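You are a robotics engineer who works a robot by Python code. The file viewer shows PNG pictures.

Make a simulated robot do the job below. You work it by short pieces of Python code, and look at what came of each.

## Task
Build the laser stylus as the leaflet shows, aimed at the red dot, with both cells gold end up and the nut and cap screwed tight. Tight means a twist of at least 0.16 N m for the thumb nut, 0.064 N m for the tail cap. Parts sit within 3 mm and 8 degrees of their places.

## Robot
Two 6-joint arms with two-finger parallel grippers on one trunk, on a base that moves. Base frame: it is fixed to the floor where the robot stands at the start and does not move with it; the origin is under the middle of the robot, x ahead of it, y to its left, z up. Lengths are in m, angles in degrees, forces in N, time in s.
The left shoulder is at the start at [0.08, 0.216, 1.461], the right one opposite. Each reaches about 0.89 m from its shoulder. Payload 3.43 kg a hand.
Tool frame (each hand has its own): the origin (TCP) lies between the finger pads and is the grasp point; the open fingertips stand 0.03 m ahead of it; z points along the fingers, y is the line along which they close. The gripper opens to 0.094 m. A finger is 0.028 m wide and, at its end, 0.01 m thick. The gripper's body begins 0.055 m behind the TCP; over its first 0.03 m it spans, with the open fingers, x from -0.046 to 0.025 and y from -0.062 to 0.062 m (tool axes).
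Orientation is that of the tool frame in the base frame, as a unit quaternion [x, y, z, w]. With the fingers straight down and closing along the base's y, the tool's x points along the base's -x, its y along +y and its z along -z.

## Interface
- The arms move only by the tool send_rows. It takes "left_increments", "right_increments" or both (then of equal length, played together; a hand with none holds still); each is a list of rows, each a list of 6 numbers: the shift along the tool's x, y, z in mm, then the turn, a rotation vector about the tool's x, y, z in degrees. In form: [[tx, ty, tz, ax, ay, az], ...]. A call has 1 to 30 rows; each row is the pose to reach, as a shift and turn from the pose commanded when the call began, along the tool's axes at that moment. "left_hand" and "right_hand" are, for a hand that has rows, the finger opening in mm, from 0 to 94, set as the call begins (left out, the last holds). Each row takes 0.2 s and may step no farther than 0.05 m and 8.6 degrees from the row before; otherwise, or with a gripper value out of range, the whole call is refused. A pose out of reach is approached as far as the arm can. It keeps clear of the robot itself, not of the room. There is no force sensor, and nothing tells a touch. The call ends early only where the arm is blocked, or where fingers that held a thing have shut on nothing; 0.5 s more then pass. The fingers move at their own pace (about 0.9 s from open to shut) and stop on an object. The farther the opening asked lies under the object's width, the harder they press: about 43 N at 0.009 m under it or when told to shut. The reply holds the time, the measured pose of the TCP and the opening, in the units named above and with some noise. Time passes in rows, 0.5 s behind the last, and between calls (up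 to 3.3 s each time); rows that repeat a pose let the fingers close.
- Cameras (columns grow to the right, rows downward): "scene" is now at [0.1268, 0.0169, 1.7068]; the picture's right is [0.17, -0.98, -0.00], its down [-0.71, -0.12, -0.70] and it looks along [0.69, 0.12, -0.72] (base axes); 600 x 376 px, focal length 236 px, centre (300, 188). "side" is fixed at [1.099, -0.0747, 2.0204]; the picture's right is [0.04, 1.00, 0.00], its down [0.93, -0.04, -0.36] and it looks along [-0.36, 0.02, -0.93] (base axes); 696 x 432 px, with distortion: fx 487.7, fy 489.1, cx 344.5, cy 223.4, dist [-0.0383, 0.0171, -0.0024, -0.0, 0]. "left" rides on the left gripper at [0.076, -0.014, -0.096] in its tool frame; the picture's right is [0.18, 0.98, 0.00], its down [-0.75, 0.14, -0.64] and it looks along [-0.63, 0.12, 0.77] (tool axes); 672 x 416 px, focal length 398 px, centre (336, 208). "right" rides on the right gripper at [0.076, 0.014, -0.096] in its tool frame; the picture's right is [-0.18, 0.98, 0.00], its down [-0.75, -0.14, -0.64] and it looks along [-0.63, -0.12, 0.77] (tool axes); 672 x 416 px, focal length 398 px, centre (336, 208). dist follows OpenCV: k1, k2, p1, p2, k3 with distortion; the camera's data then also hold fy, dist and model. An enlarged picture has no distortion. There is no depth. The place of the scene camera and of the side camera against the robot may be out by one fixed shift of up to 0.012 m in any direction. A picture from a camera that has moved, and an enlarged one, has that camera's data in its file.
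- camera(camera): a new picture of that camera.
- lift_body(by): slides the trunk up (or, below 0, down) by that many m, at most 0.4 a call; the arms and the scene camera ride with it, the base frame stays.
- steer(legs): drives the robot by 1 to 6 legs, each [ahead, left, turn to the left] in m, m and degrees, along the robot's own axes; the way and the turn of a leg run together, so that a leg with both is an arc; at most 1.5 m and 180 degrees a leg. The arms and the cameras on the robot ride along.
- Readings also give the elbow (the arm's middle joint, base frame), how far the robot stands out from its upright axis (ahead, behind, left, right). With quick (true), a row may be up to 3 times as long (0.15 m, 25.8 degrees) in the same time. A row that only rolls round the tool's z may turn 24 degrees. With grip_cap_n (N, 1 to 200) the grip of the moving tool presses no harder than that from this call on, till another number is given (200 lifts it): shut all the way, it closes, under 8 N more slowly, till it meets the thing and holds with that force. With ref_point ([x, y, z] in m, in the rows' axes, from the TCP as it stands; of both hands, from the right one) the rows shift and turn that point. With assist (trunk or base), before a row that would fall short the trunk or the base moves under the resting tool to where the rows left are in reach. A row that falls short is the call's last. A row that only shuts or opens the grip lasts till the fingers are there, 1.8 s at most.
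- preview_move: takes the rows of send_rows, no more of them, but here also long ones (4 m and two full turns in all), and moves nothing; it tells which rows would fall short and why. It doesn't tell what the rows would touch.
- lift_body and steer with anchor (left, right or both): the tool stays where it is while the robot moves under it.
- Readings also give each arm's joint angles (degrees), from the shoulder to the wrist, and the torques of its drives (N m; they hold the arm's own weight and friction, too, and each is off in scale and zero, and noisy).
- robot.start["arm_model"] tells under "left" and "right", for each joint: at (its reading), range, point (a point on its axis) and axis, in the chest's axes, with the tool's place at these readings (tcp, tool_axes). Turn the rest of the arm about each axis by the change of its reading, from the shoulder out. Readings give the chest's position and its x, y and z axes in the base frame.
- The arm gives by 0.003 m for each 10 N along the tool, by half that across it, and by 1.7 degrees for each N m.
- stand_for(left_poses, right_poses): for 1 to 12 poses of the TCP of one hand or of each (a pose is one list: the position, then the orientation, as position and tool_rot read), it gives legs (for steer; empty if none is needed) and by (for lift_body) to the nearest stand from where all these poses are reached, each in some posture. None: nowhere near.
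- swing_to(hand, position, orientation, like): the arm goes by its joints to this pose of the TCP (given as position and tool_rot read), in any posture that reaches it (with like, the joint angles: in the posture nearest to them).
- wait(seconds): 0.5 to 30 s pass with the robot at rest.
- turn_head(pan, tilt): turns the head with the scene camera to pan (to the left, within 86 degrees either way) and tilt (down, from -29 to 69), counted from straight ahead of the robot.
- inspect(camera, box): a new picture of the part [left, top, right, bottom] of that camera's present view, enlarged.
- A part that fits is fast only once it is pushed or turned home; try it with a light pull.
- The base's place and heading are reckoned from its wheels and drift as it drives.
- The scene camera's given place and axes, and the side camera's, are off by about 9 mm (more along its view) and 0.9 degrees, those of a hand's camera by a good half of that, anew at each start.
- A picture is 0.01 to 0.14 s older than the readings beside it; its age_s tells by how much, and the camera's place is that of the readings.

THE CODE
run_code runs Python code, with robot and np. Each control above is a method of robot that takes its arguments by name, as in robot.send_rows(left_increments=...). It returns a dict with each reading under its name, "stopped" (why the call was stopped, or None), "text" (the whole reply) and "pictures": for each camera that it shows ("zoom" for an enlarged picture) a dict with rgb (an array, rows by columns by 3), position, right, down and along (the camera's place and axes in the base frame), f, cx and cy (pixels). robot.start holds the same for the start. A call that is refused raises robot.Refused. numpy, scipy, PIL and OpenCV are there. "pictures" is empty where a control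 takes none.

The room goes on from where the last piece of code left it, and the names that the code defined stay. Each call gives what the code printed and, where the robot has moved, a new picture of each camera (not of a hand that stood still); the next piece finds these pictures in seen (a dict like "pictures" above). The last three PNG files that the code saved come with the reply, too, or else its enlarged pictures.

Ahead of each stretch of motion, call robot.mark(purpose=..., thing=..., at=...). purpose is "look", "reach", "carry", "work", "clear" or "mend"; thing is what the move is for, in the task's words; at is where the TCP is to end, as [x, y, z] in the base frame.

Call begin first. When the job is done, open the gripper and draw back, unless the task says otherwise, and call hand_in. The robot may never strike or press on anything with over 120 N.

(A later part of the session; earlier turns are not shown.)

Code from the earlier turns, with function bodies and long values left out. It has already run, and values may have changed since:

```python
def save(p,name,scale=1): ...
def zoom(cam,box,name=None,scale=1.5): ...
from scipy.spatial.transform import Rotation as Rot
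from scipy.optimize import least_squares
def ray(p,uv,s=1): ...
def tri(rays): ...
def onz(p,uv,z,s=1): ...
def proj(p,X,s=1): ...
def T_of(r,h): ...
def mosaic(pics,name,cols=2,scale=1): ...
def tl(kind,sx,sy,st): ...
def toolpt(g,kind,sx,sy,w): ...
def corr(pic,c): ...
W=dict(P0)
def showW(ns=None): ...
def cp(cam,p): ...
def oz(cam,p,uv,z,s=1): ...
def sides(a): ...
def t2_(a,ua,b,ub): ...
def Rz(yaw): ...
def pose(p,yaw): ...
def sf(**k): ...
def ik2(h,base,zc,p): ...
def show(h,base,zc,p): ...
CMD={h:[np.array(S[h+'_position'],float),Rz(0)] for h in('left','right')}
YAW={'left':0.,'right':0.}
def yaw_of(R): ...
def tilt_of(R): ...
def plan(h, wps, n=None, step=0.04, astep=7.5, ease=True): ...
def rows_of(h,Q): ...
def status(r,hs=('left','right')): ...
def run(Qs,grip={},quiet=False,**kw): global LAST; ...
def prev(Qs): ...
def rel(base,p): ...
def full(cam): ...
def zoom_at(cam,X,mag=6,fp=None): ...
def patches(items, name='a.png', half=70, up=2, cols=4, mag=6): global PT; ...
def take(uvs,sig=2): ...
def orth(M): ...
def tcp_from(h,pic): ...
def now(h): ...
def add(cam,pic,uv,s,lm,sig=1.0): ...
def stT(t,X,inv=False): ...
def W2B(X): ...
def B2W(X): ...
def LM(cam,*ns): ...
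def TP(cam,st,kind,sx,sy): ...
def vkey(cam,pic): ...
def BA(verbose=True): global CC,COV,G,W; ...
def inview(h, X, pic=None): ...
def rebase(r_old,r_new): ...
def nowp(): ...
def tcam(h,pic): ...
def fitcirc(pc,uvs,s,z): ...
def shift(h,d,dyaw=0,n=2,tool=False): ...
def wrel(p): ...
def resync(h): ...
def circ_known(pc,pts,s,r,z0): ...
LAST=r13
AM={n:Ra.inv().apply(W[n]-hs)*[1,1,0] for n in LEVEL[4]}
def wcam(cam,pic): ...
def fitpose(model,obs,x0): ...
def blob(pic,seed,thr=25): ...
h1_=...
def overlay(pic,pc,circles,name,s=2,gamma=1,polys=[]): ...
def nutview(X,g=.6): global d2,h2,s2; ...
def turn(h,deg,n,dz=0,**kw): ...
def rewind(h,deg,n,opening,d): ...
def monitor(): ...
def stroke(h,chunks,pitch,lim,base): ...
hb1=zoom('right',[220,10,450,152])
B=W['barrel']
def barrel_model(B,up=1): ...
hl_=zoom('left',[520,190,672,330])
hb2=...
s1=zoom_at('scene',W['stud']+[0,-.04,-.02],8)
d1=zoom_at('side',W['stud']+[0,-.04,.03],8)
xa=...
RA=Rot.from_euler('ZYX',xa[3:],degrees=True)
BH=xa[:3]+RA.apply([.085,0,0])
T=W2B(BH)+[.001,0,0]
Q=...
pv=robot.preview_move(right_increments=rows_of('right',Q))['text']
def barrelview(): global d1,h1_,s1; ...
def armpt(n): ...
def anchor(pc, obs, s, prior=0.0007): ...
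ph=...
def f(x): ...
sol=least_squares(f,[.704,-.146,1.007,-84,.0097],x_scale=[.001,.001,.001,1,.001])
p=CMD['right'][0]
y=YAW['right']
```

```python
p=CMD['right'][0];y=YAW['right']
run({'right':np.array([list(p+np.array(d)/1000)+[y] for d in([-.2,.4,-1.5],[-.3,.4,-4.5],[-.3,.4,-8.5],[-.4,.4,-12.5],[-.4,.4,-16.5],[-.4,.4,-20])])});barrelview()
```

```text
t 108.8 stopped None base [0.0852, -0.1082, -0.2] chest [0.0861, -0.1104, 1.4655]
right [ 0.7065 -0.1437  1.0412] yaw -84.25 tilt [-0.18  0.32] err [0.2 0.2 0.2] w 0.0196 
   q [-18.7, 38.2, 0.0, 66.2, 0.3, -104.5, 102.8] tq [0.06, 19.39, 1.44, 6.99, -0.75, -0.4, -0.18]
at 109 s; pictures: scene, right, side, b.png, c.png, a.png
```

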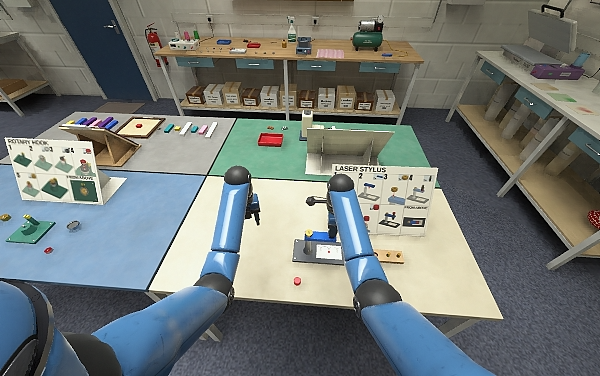

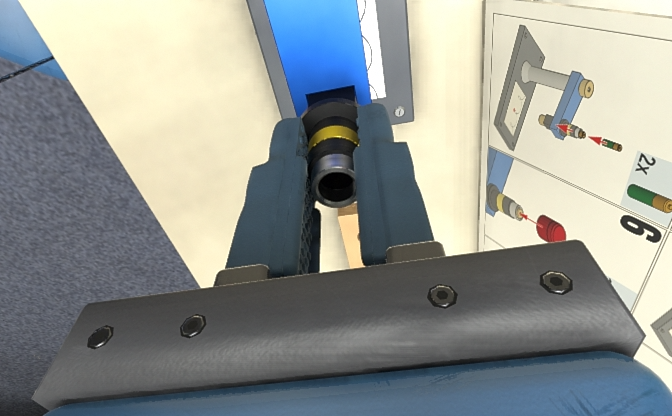

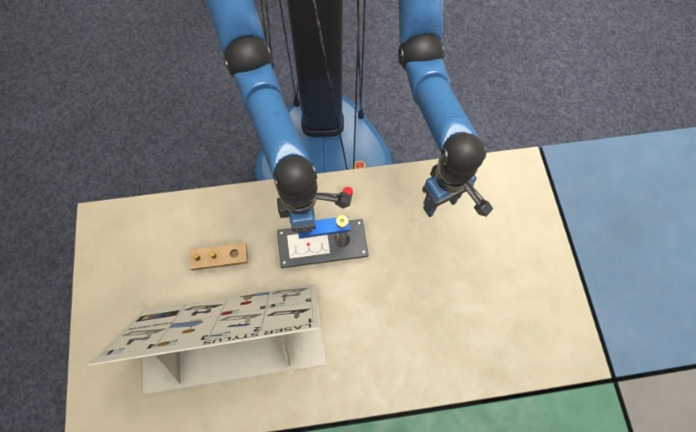

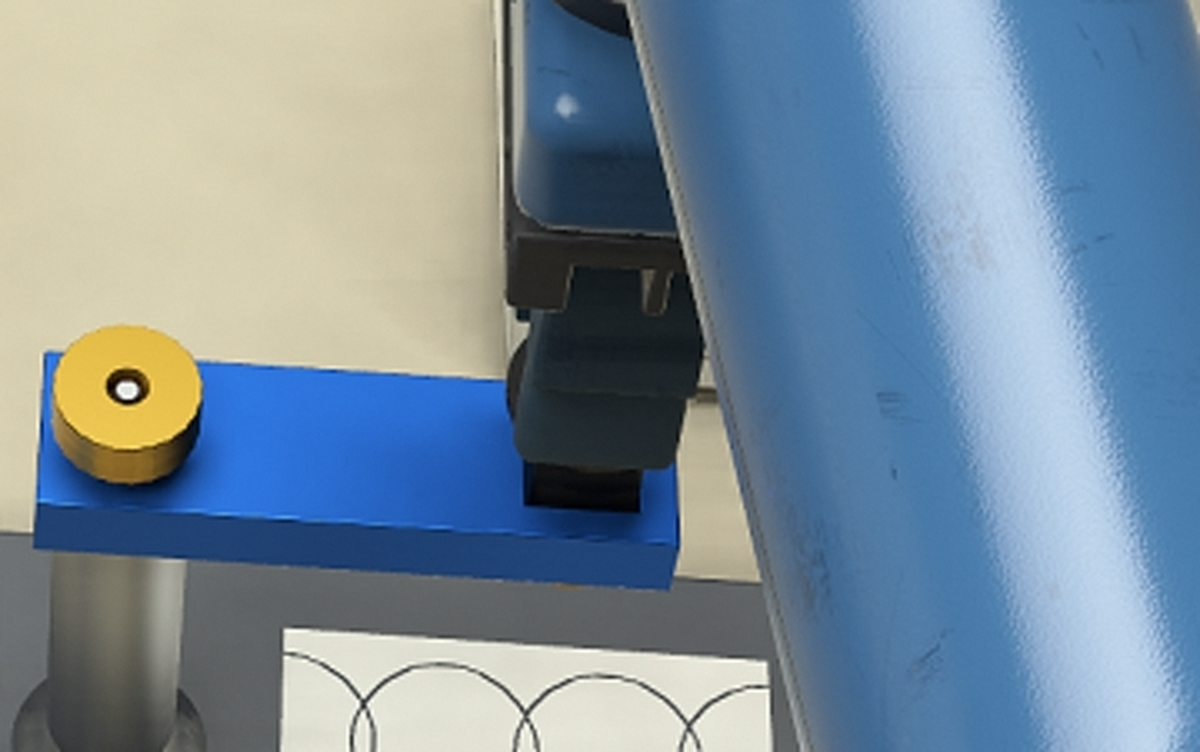

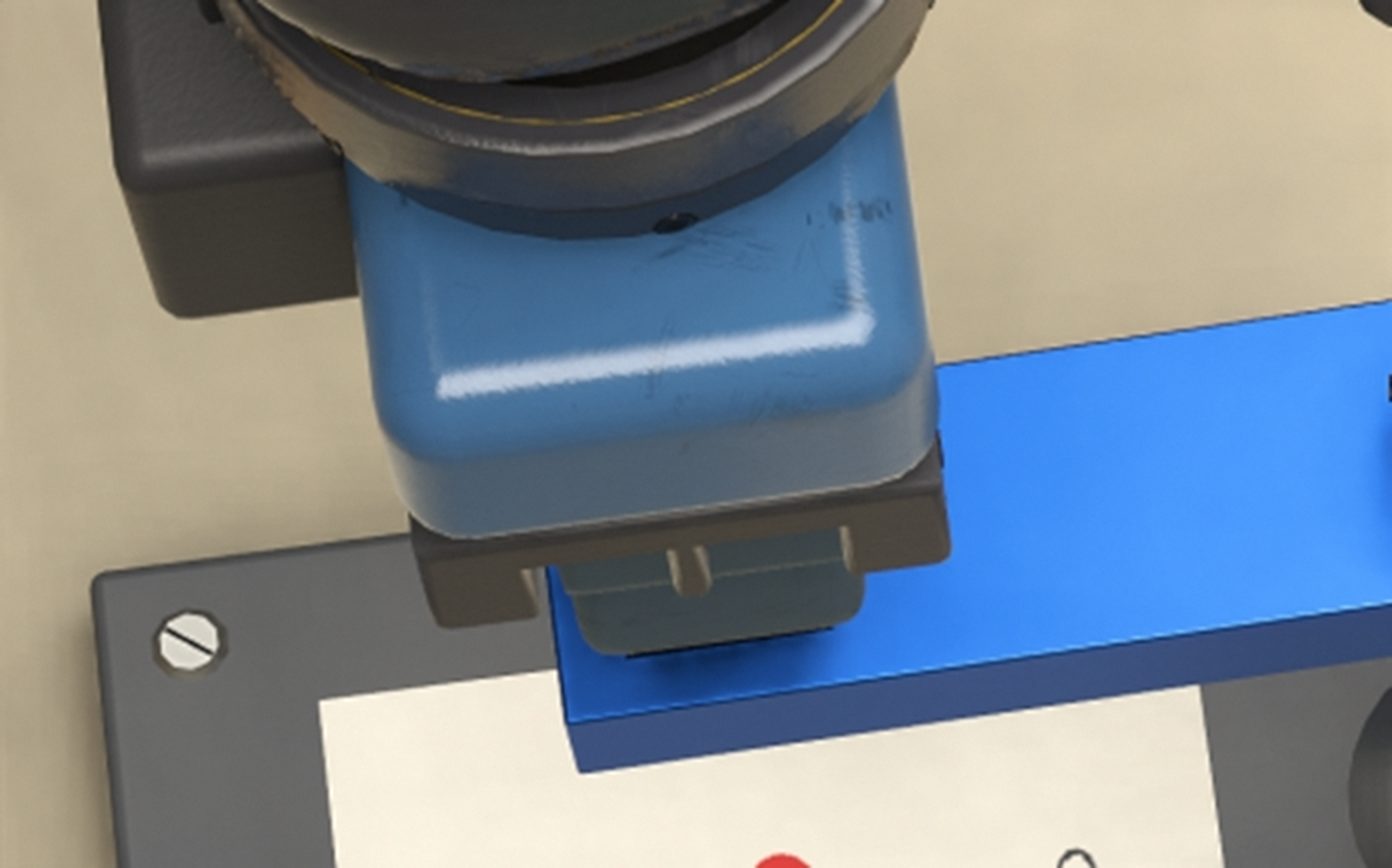

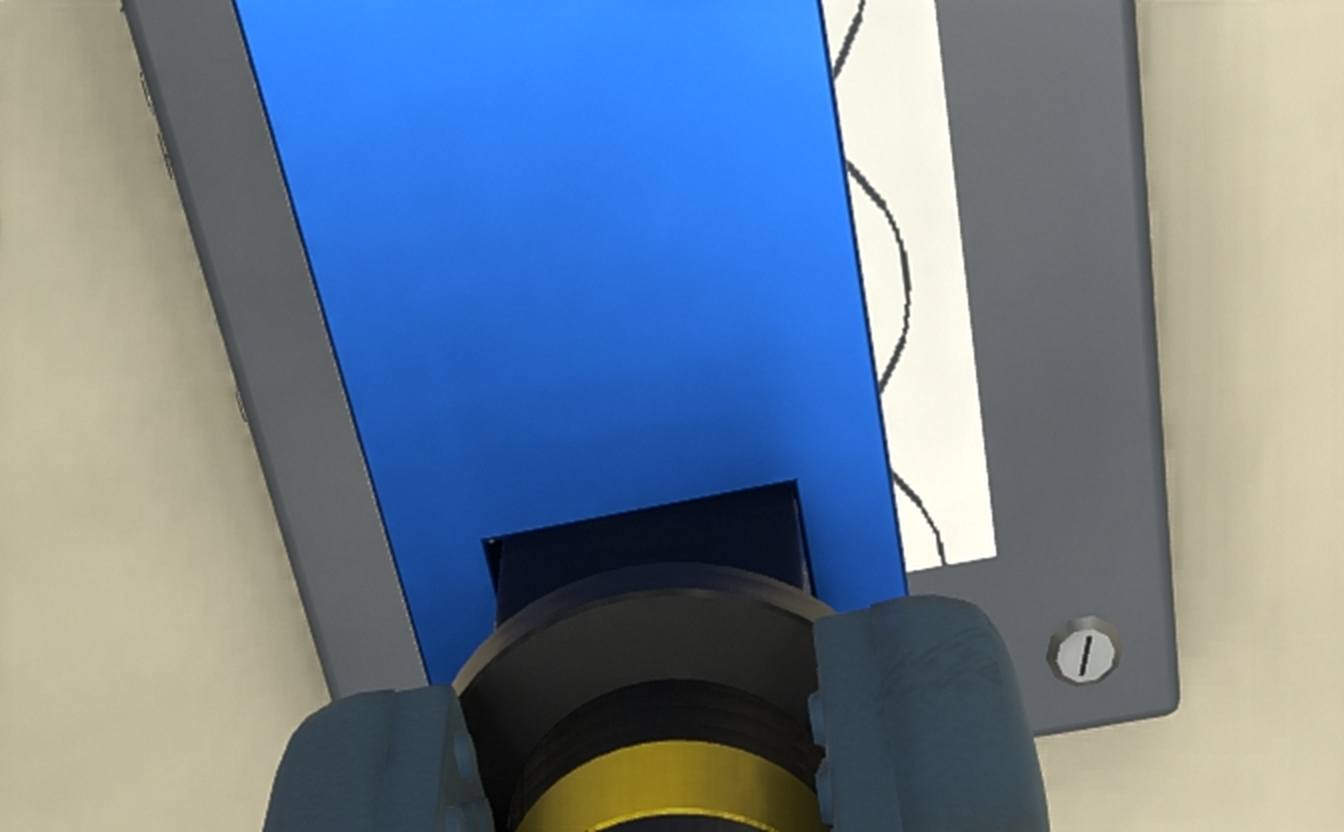

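```python
p=CMD['right'][0];y=YAW['right']
run({'right':np.array([list(p+np.array(d)/1000)+[y] for d in([-.3,-.4,-2],[-.7,-.5,-7],[-.9,-.5,-12.5],[-.9,-.5,-17],[-.9,-.5,-20],[-.9,-.5,-21.5])])});nowp();barrelview()
```

```text
t 110.2 stopped None base [0.0852, -0.1082, -0.2] chest [0.0857, -0.1102, 1.4649]
right [ 0.7058 -0.1446  1.0226] yaw -84.16 tilt [-0.02  0.49] err [ 0.4 -0.2  3.1] w 0.0196 
   q [-18.6, 37.8, 0.0, 63.4, 0.5, -101.0, 102.8] tq [0.5, 16.54, 1.67, 5.46, -0.67, -0.6, -0.15]
left cam-tcp [0.6772 0.1597 1.0529] yaw -153.72 [0.07 0.15] err [-2.8 -0.3 -2.1]
right cam-tcp [ 0.7072 -0.1434  1.0229] yaw -84.19 [0.03 0.45] err [1.7 1.  3.4]
at 110 s; pictures: scene, right, side, b.png, c.png, a.png
```

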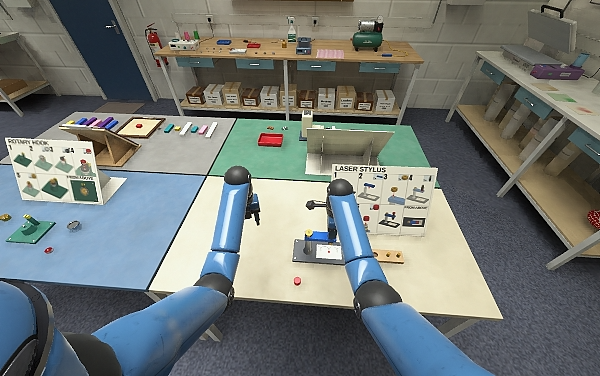

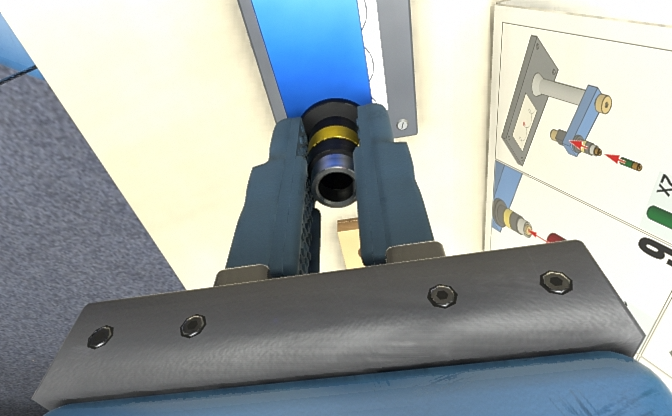

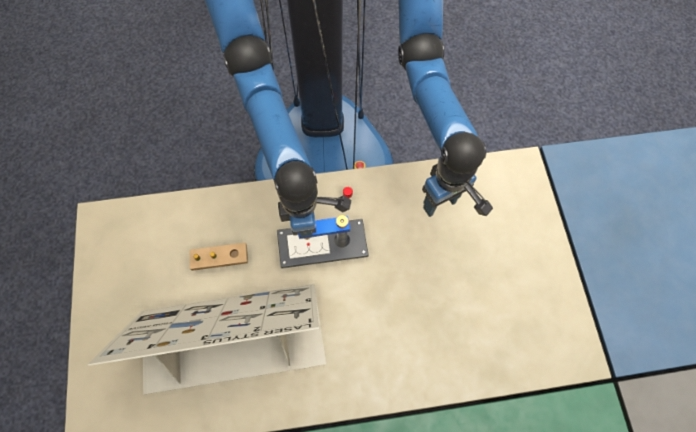

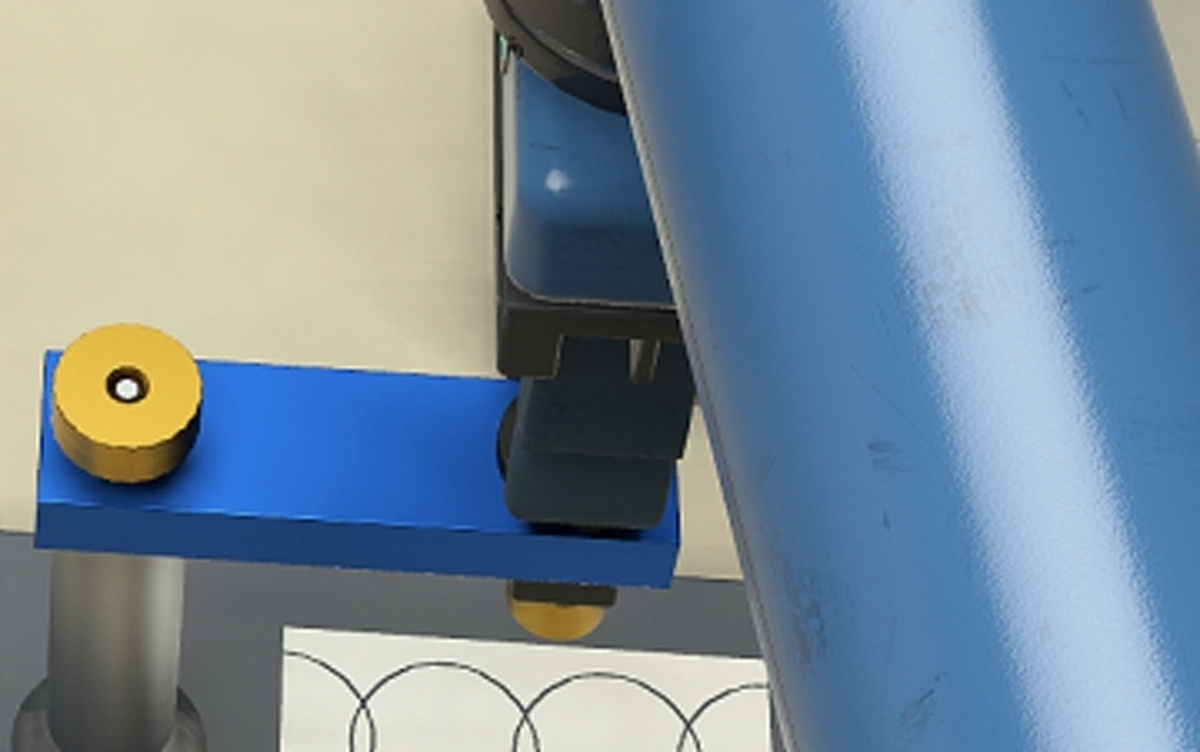

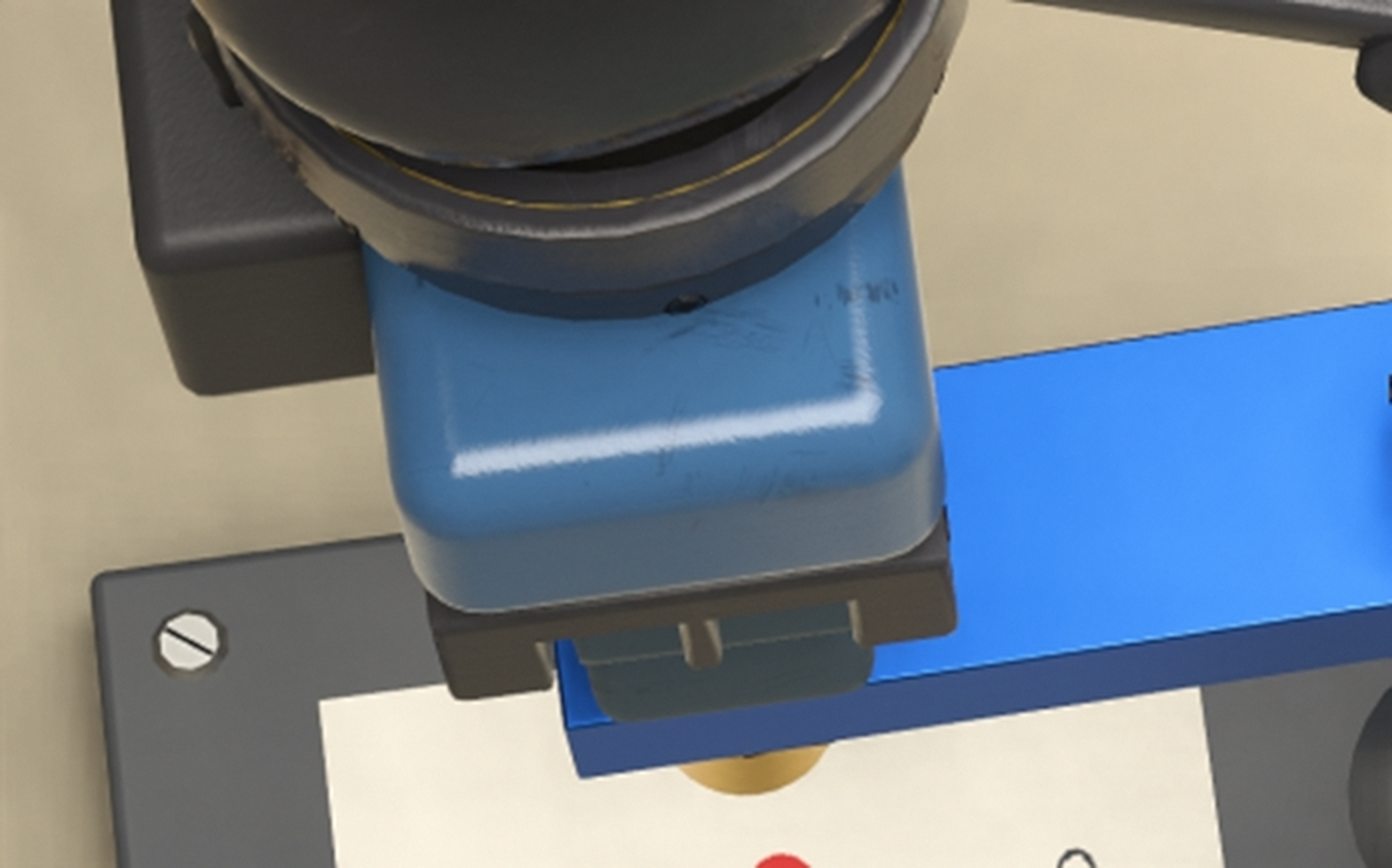

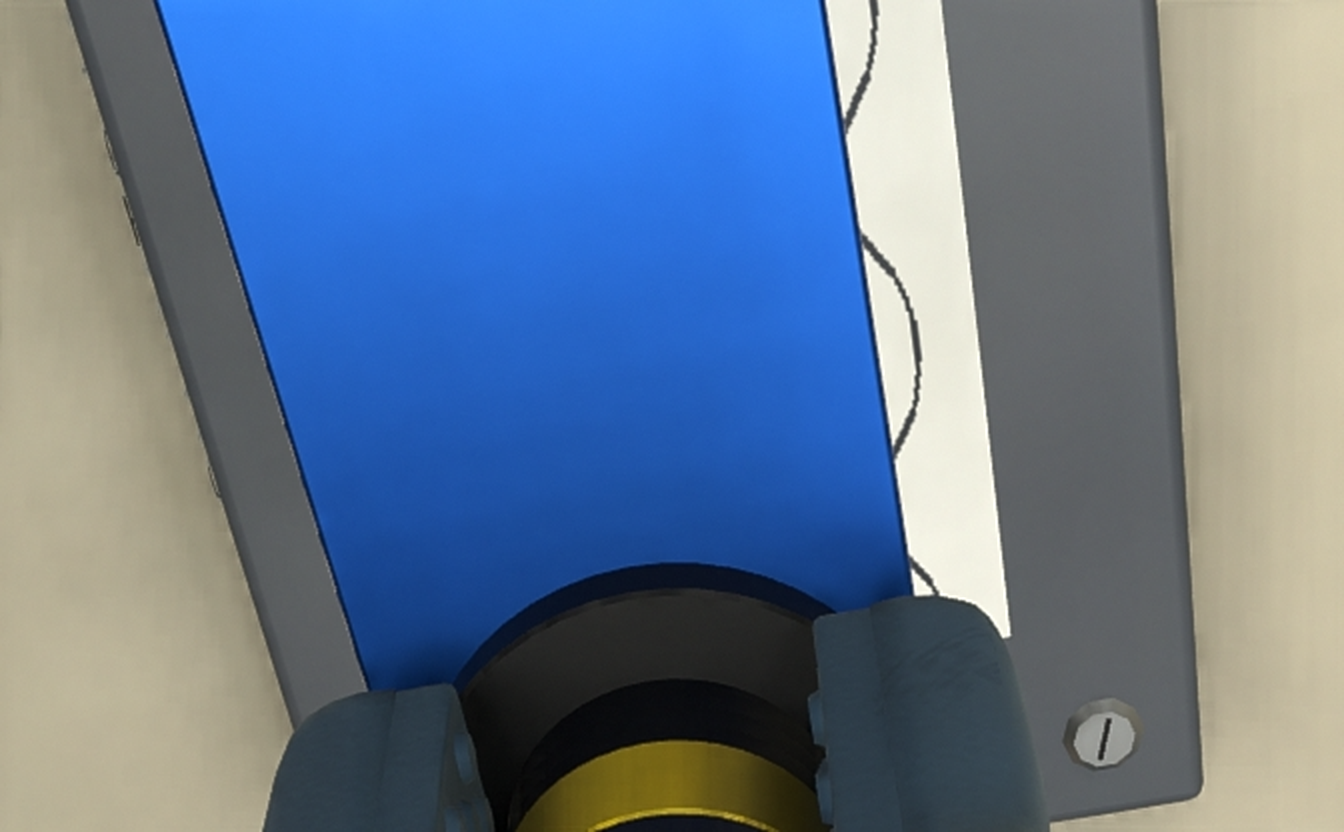

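```python
def fitring(obs,x0,fixxy=None):
    def f(x):
        c=x[:2] if fixxy is None else fixxy
        return np.concatenate([[np.linalg.norm(onz(pc,u,x[2],s)[:2]-c)-x[3] for u in us] for pc,s,us in obs])*1000
    sol=least_squares(f,x0,x_scale=.001);print('ring',sol.x.round(5),'rms mm',np.sqrt(np.mean(sol.fun**2)).round(3));return sol.x
pl_=anchor(wcam('left',hl_),[(W['wNL'],(705,274)),(W['wFL'],(1039,34))],2)
pr1=anchor(wcam('right',hb1),[(W['barrel'],(669,541)),(W['c1'],(751,731))],2)
pr2=anchor(wcam('right',hb2),[(W['barrel'],(639.5,517)),(W['c2'],(753,780))],2)
ft=fitring([(pl_,2,[(1041,528),(1060,479),(1120,428),(1200,398),(1270,398),(1330,440),(1090,565)]),(pr1,2,[(489,380),(540,248),(660,198),(780,238),(847,370),(815,477),(520,478)]),(pr2,2,[(470,310),(520,204),(635,160),(750,202),(805,305),(775,388)])],[.723,-.33,.918,.016])
fb=fitring([(pl_,2,[(1025,497),(1050,447),(1110,403),(1180,377),(1250,373)]),(pr2,2,[(560,160),(635,142),(710,158)])],[.723,-.33,.915,.016],fixxy=ft[:2])
print('depth',B[2]-ft[2],B[2]-fb[2])
print(proj(wcam('side',d1),armpt('aFL'),2))
xb=fitpose(AM,[(wcam('scene',s1),2,dict(aFR=(679,541),aNL=(47,351),aNR=(37,501))),(wcam('side',d1),2,dict(aFL=(568,727)))],xa) if False else None
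# arm edges in the hand camera give its depth
pc=tcam('right',h1_)
for z in(.036,.037,.038,.039):
    l=[onz(pc,u,z,2) for u in((158,0),(367,688))];r=[onz(pc,u,z,2) for u in((827,0),(913,590))];print(z,[round((r[i][1]-l[i][1])*1000,2) for i in(0,1)],[round((r[i][1]+l[i][1])*500,2) for i in(0,1)])
print(onz(pc,(678,562),.0022+B[2]-fb[2],2))
```

```text
anchor [ 0.58 -0.26  0.05] [-0.2 -1.1  0.4  0.9]
anchor [ 0.93 -0.12 -0.17] [ 0.3  0.4 -0.2 -0.7]
anchor [ 0.72 -0.14 -0.02] [ 0.8 -0.1 -1.   0.2]
ring [ 0.72298 -0.33026  0.91617  0.01587] rms mm 0.22
ring [0.723   3.3062  0.91237 0.01569] rms mm 0.105
depth 0.03264688334994503 0.03644736976742868
[564.42653595 710.32006192]
0.036 [np.float64(33.18), np.float64(33.07)] [np.float64(-0.52), np.float64(-0.22)]
0.037 [np.float64(33.42), np.float64(33.31)] [np.float64(-0.62), np.float64(-0.32)]
0.038 [np.float64(33.66), np.float64(33.55)] [np.float64(-0.73), np.float64(-0.42)]
0.039 [np.float64(33.89), np.float64(33.78)] [np.float64(-0.83), np.float64(-0.53)]
[0.01456406 0.00289437 0.03864737]
at 110 s; pictures: none, as the robot has not moved
```

```python
robot.mark(purpose='work',thing='laser barrel (aim at the red dot)',at=[0.7043,-0.145,1.022])
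run({'right':shift('right',[-1.7,-.6,1.5],n=3)});nowp();barrelview()
```

```text
t 111.1 stopped None base [0.0853, -0.1082, -0.2] chest [0.0874, -0.1102, 1.4655]
right [ 0.7042 -0.1438  1.0225] yaw -84.16 tilt [0.05 0.57] err [0.5 1.2 1.5] w 0.0196 
   q [-18.7, 37.1, 0.0, 64.7, 0.4, -101.5, 102.8] tq [-1.19, 16.46, 0.7, 4.34, -0.69, -1.02, -0.13]
left cam-tcp [0.6775 0.1602 1.0534] yaw -153.86 [0.11 0.04] err [-2.5  0.2 -1.6]
right cam-tcp [ 0.7051 -0.1451  1.0219] yaw -84.27 [0.2  0.43] err [ 1.3 -0.1  0.9]
at 111 s; pictures: scene, side, b.png, c.png, a.png
```

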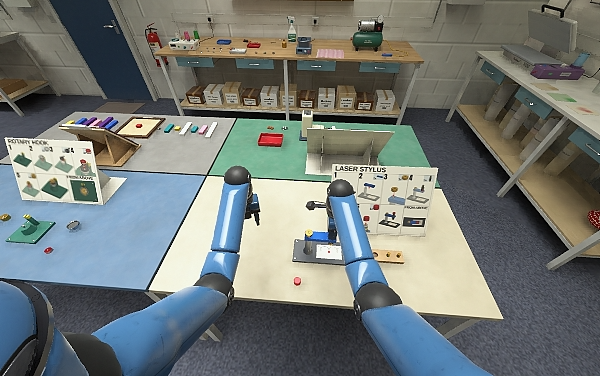

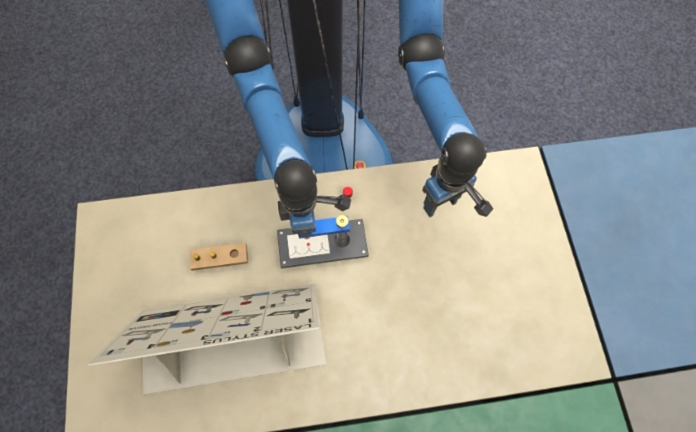

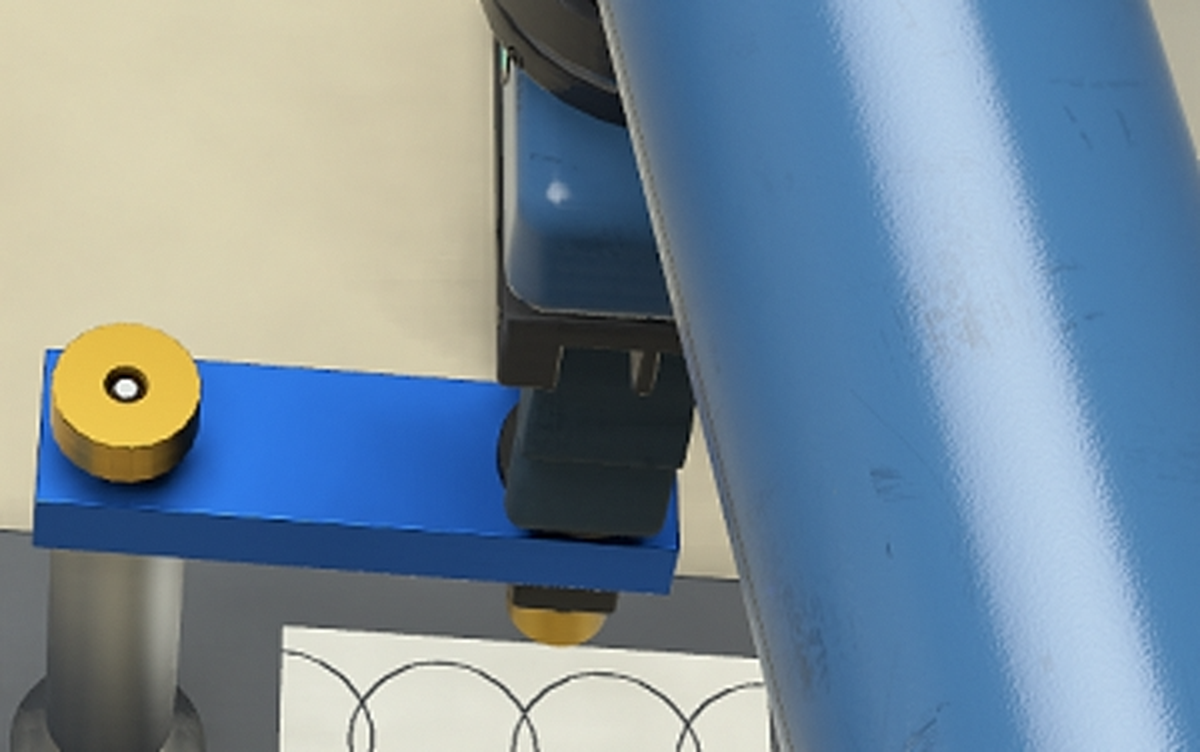

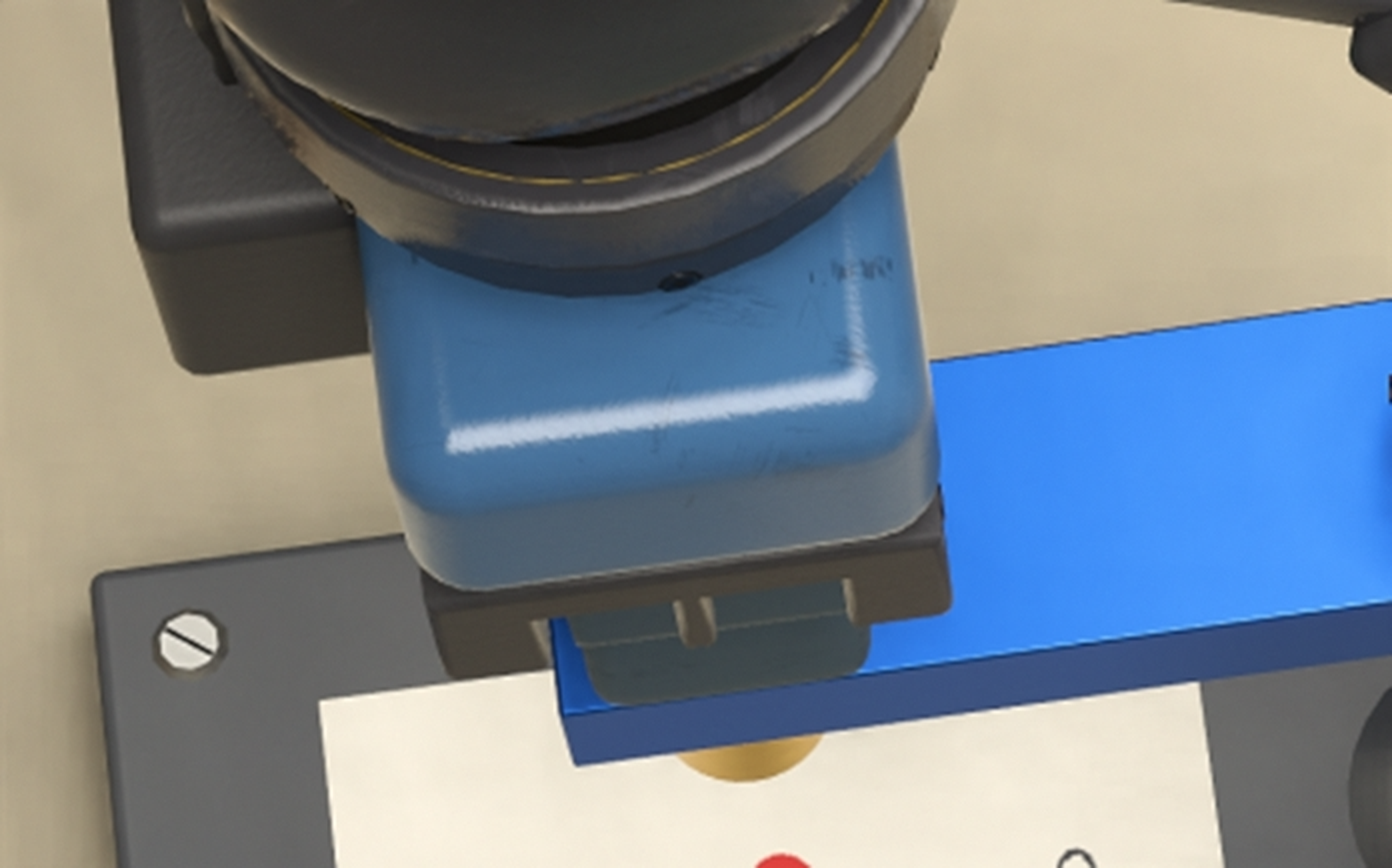

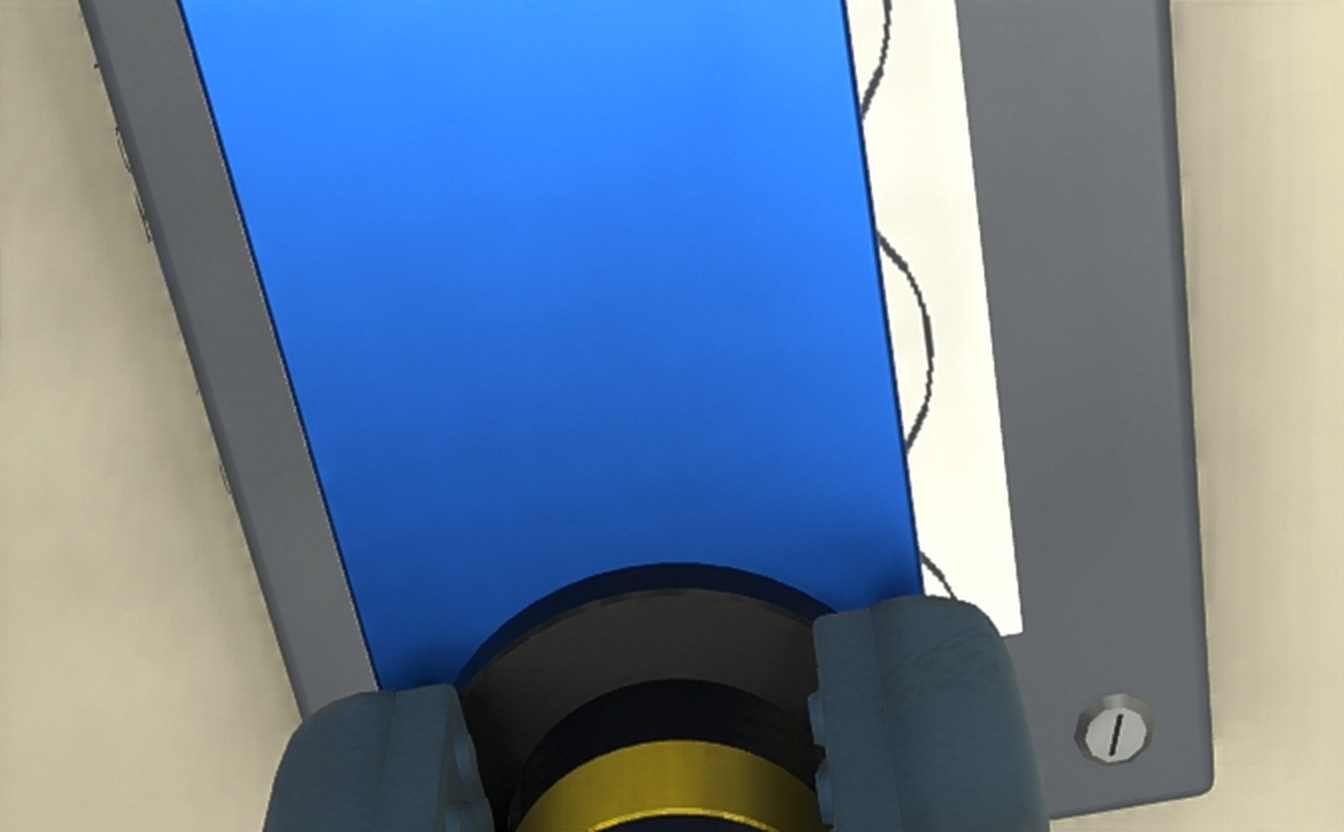

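```python
robot.mark(purpose='clear',thing='laser barrel',at=[0.704,-0.145,1.062])
run({'right':shift('right',[.3,.3,1],n=1)},grip={'right':36})
def to_cell(c):
    p=CMD['right'][0];y=YAW['right'];T=W2B(W[c])+[.0005,.0006,0];z0=max(p[2],1.045)
    wps=([[p[0],p[1],1.057,y]] if p[2]<1.05 else [])+[[p[0]+.001,p[1]-.012,max(p[2]+.004,1.068),y],[p[0]+.007,p[1]-.07,1.066,y],[T[0]-.002,T[1]+.035,.985,y],[T[0],T[1],.935,y],[T[0],T[1],.913,y]]
    Q=plan('right',wps,step=.03)
    pv=robot.preview_move(right_increments=rows_of('right',Q))['text'];print(pv,len(Q),Q[:,:3].round(3).tolist())
    assert 'every row' in pv
    robot.mark(purpose='reach',thing='cell',at=[float(T[0]),float(T[1]),.913])
    return run({'right':Q},grip={'right':32})
to_cell('c1');nowp()
hc1=zoom('right',[240,90,440,214],'a.png',2)
s1=zoom_at('scene',BH+[0,.02,.0],9);save(s1,'b.png',2)
d1=zoom_at('side',BH+[0,0,.03],11);save(d1,'c.png',2)
```

```text
t 112.5 stopped None base [0.0852, -0.1082, -0.2] chest [0.0877, -0.1104, 1.4662]
right [ 0.7035 -0.146   1.022 ] yaw -84.32 tilt [0.07 0.25] err [-0.5 -1.3  0. ] w 0.0364 
   q [-18.7, 37.2, 0.0, 64.4, 0.2, -101.6, 102.9] tq [-0.63, 20.37, 0.85, 6.65, -0.21, -0.43, -0.1]
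every row is in reach 16 [[0.704, -0.145, 1.031], [0.704, -0.145, 1.05], [0.705, -0.157, 1.068], [0.707, -0.18, 1.068], [0.71, -0.206, 1.066], [0.713, -0.229, 1.064], [0.716, -0.252, 1.056], [0.718, -0.274, 1.044], [0.721, -0.295, 1.028], [0.724, -0.315, 1.011], [0.726, -0.334, 0.994], [0.727, -0.351, 0.977], [0.728, -0.369, 0.957], [0.728, -0.378, 0.935], [0.728, -0.378, 0.919], [0.728, -0.378, 0.913]]
t 116.1 stopped None base [0.0852, -0.1082, -0.2] chest [0.0875, -0.1103, 1.4662]
right [ 0.7277 -0.3789  0.9136] yaw -84.32 tilt [0.07 0.25] err [-0.5 -1.   0.6] w 0.0315 
   q [5.3, 39.1, 0.0, 41.2, 0.2, -80.4, 78.8] tq [-0.9, 19.14, 1.03, 6.81, -0.22, -0.49, -0.1]
left cam-tcp [0.6773 0.1583 1.0528] yaw -153.80 [0.   0.16] err [-2.7 -1.7 -2.2]
right cam-tcp [ 0.728  -0.3794  0.9127] yaw -84.22 [-0.1   0.22] err [-0.2 -1.4 -0.3]
at 116 s; pictures: scene, right, side, a.png, b.png, c.png
```

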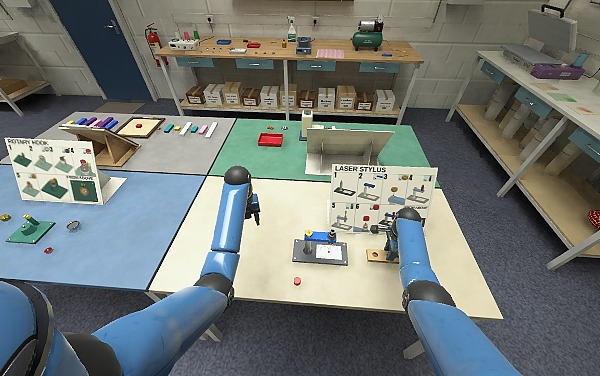

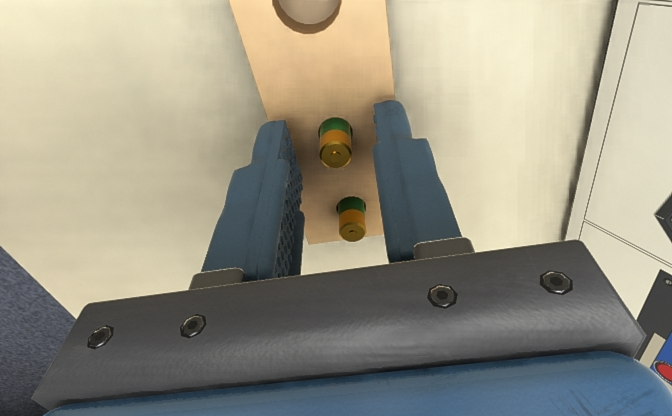

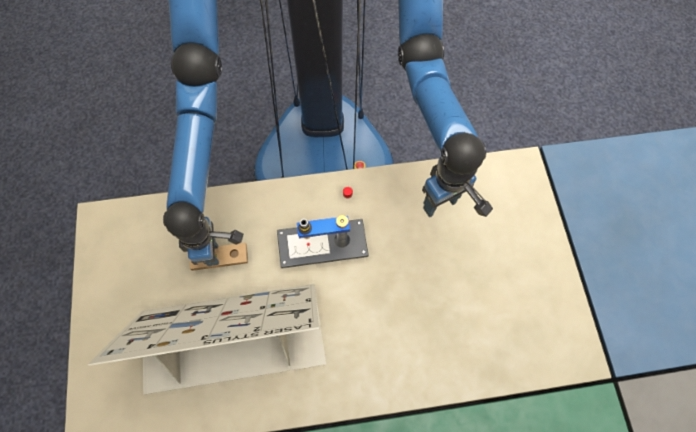

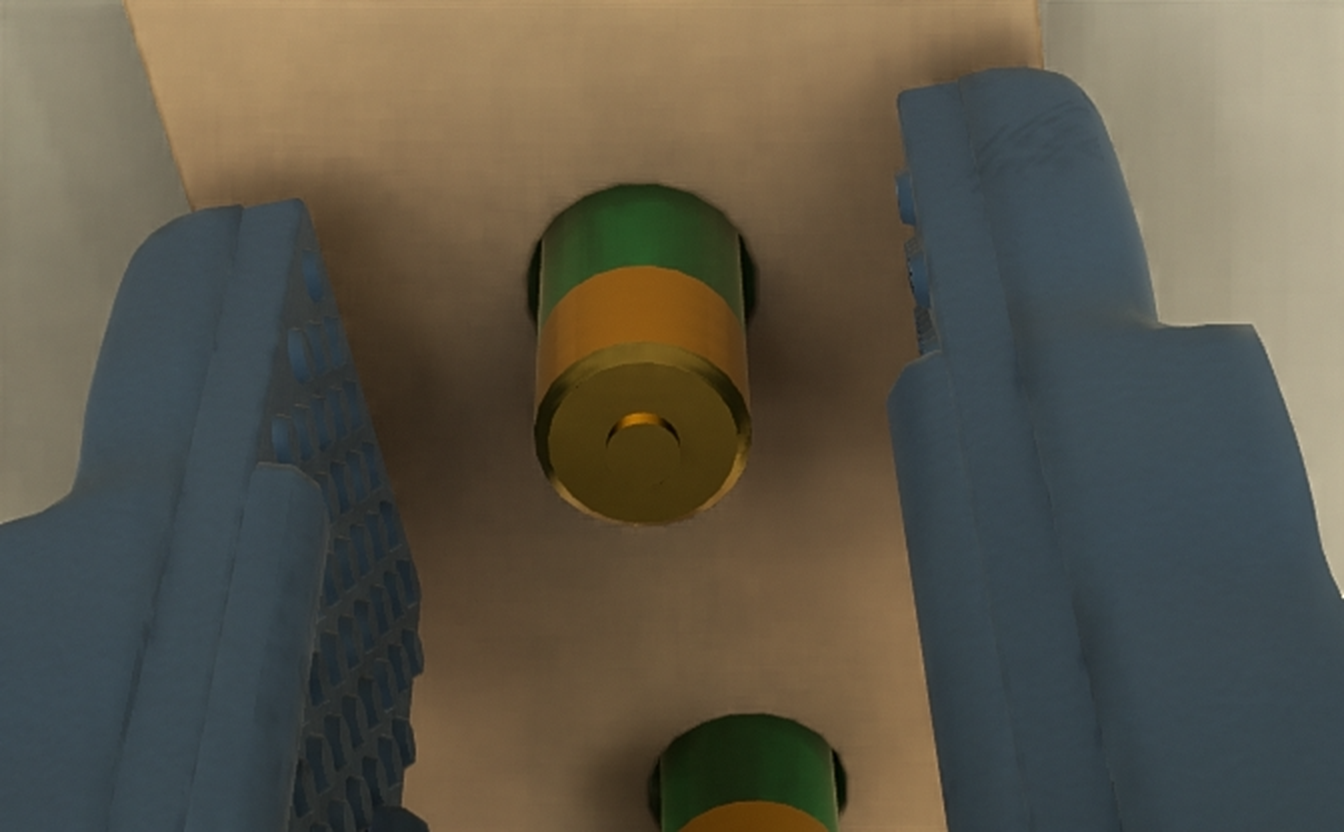

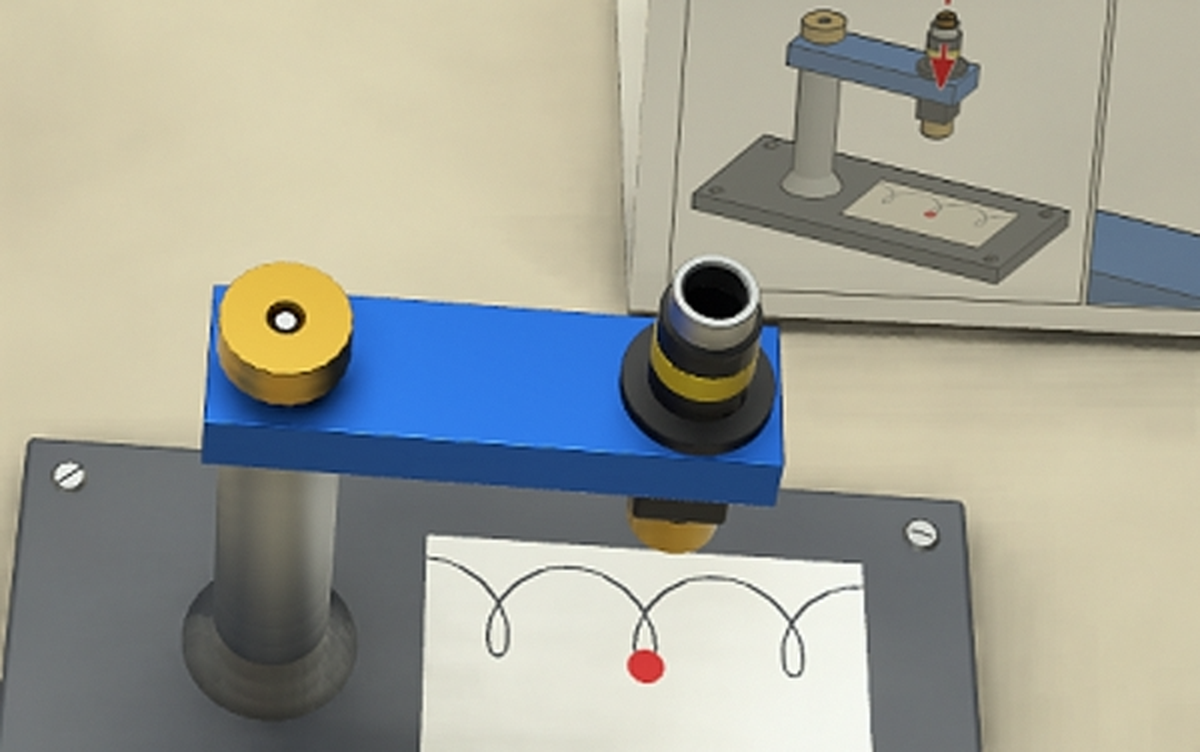

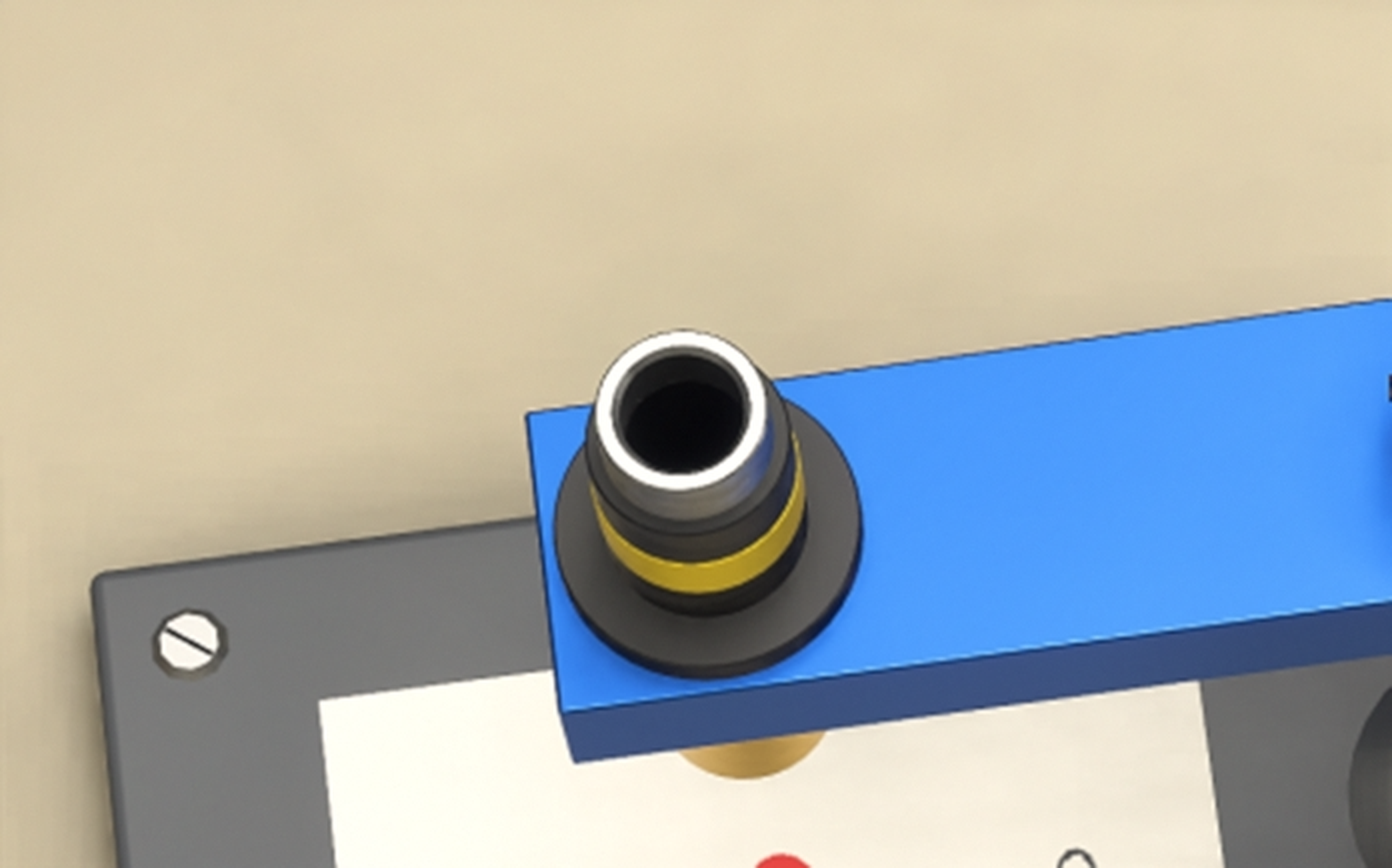

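```python
M,e=tri([ray(wcam('scene',s1),(716.5,289.5),2),ray(wcam('side',d1),(681,410),2)]);print('mouth',M,e,'dot',W['dot'])
ct=onz(tcam('right',hc1),(643,443),.021,2);print('cell in tool',ct*1000)
run({'right':shift('right',[ct[0]*500,ct[1]*1000,1.5],tool=True,n=1)},grip={'right':0});nowp()
hc2=zoom('right',[240,70,440,194])
def carry_cell(zend):
    p=CMD['right'][0];y=YAW['right'];T=W2B(M)+[.0005,0,0]
    Q1=np.array([list(p+[0,0,d])+[y] for d in(.003,.010,.022)]);old=CMD['right'];CMD['right']=[Q1[-1,:3],old[1]]
    Q2=plan('right',[[p[0]-.002,p[1]+.02,.985,y],[T[0]+.009,T[1]-.085,1.08,y],[T[0]+.002,T[1]-.02,1.09,y],[T[0],T[1],zend,y]],step=.036);CMD['right']=old
    Q=np.vstack([Q1,Q2]);pv=robot.preview_move(right_increments=rows_of('right',Q))['text'];print(pv,len(Q));assert 'every row' in pv
    robot.mark(purpose='carry',thing='cell into the barrel',at=[float(T[0]),float(T[1]),1.053])
    return run({'right':Q})
def cellview():
    global s1,d1,h1_
    s1=zoom_at('scene',M+[0,0,.005],18);save(s1,'b.png',1.5)
    d1=zoom_at('side',M+[0,0,.005],18);save(d1,'c.png',1.5)
    h1_=zoom('right',[240,70,440,194],'a.png',2)
if LAST['right_gripper_width']>.008: carry_cell(1.079);nowp();cellview()
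```

```text
mouth [ 0.70425297 -0.14698011  1.02042927] [np.float64(0.00013147996456951174), np.float64(0.00013147996456954706)] dot [ 0.70425132 -0.1459869   0.87164898]
cell in tool [ 0.18243552 -0.04006197 21.        ]
t 116.9 stopped None base [0.0852, -0.1082, -0.2] chest [0.0876, -0.1103, 1.4662]
right [ 0.7273 -0.3791  0.9109] yaw -84.32 tilt [0.07 0.25] err [-0.9 -1.2 -0.6] w 0.0103 
   q [5.3, 39.3, 0.0, 40.7, 0.2, -80.0, 78.8] tq [-0.99, 19.15, 1.42, 7.22, -0.03, -0.33, -0.07]
left cam-tcp [0.6773 0.1583 1.0528] yaw -153.80 [-0.    0.16] err [-2.7 -1.7 -2.2]
right cam-tcp [ 0.728  -0.3791  0.911 ] yaw -84.34 [-0.03  0.18] err [-0.2 -1.3 -0.5]
every row is in reach 15
t 120.4 stopped None base [0.0852, -0.1082, -0.2] chest [0.0877, -0.1104, 1.4662]
right [ 0.7048 -0.1462  1.0808] yaw -84.32 tilt [0.07 0.25] err [-0.1 -0.2  1.8] w 0.0103 
   q [-18.6, 39.0, 0.0, 71.8, 0.2, -110.8, 102.9] tq [-1.19, 20.93, 1.1, 6.79, -0.2, -0.35, -0.11]
left cam-tcp [0.6774 0.1582 1.0528] yaw -153.81 [-0.01  0.17] err [-2.6 -1.8 -2.2]
right cam-tcp [ 0.7041 -0.1457  1.0815] yaw -84.30 [-0.14  0.18] err [-0.8  0.3  2.5]
at 120 s; pictures: scene, right, side, b.png, c.png, a.png
```

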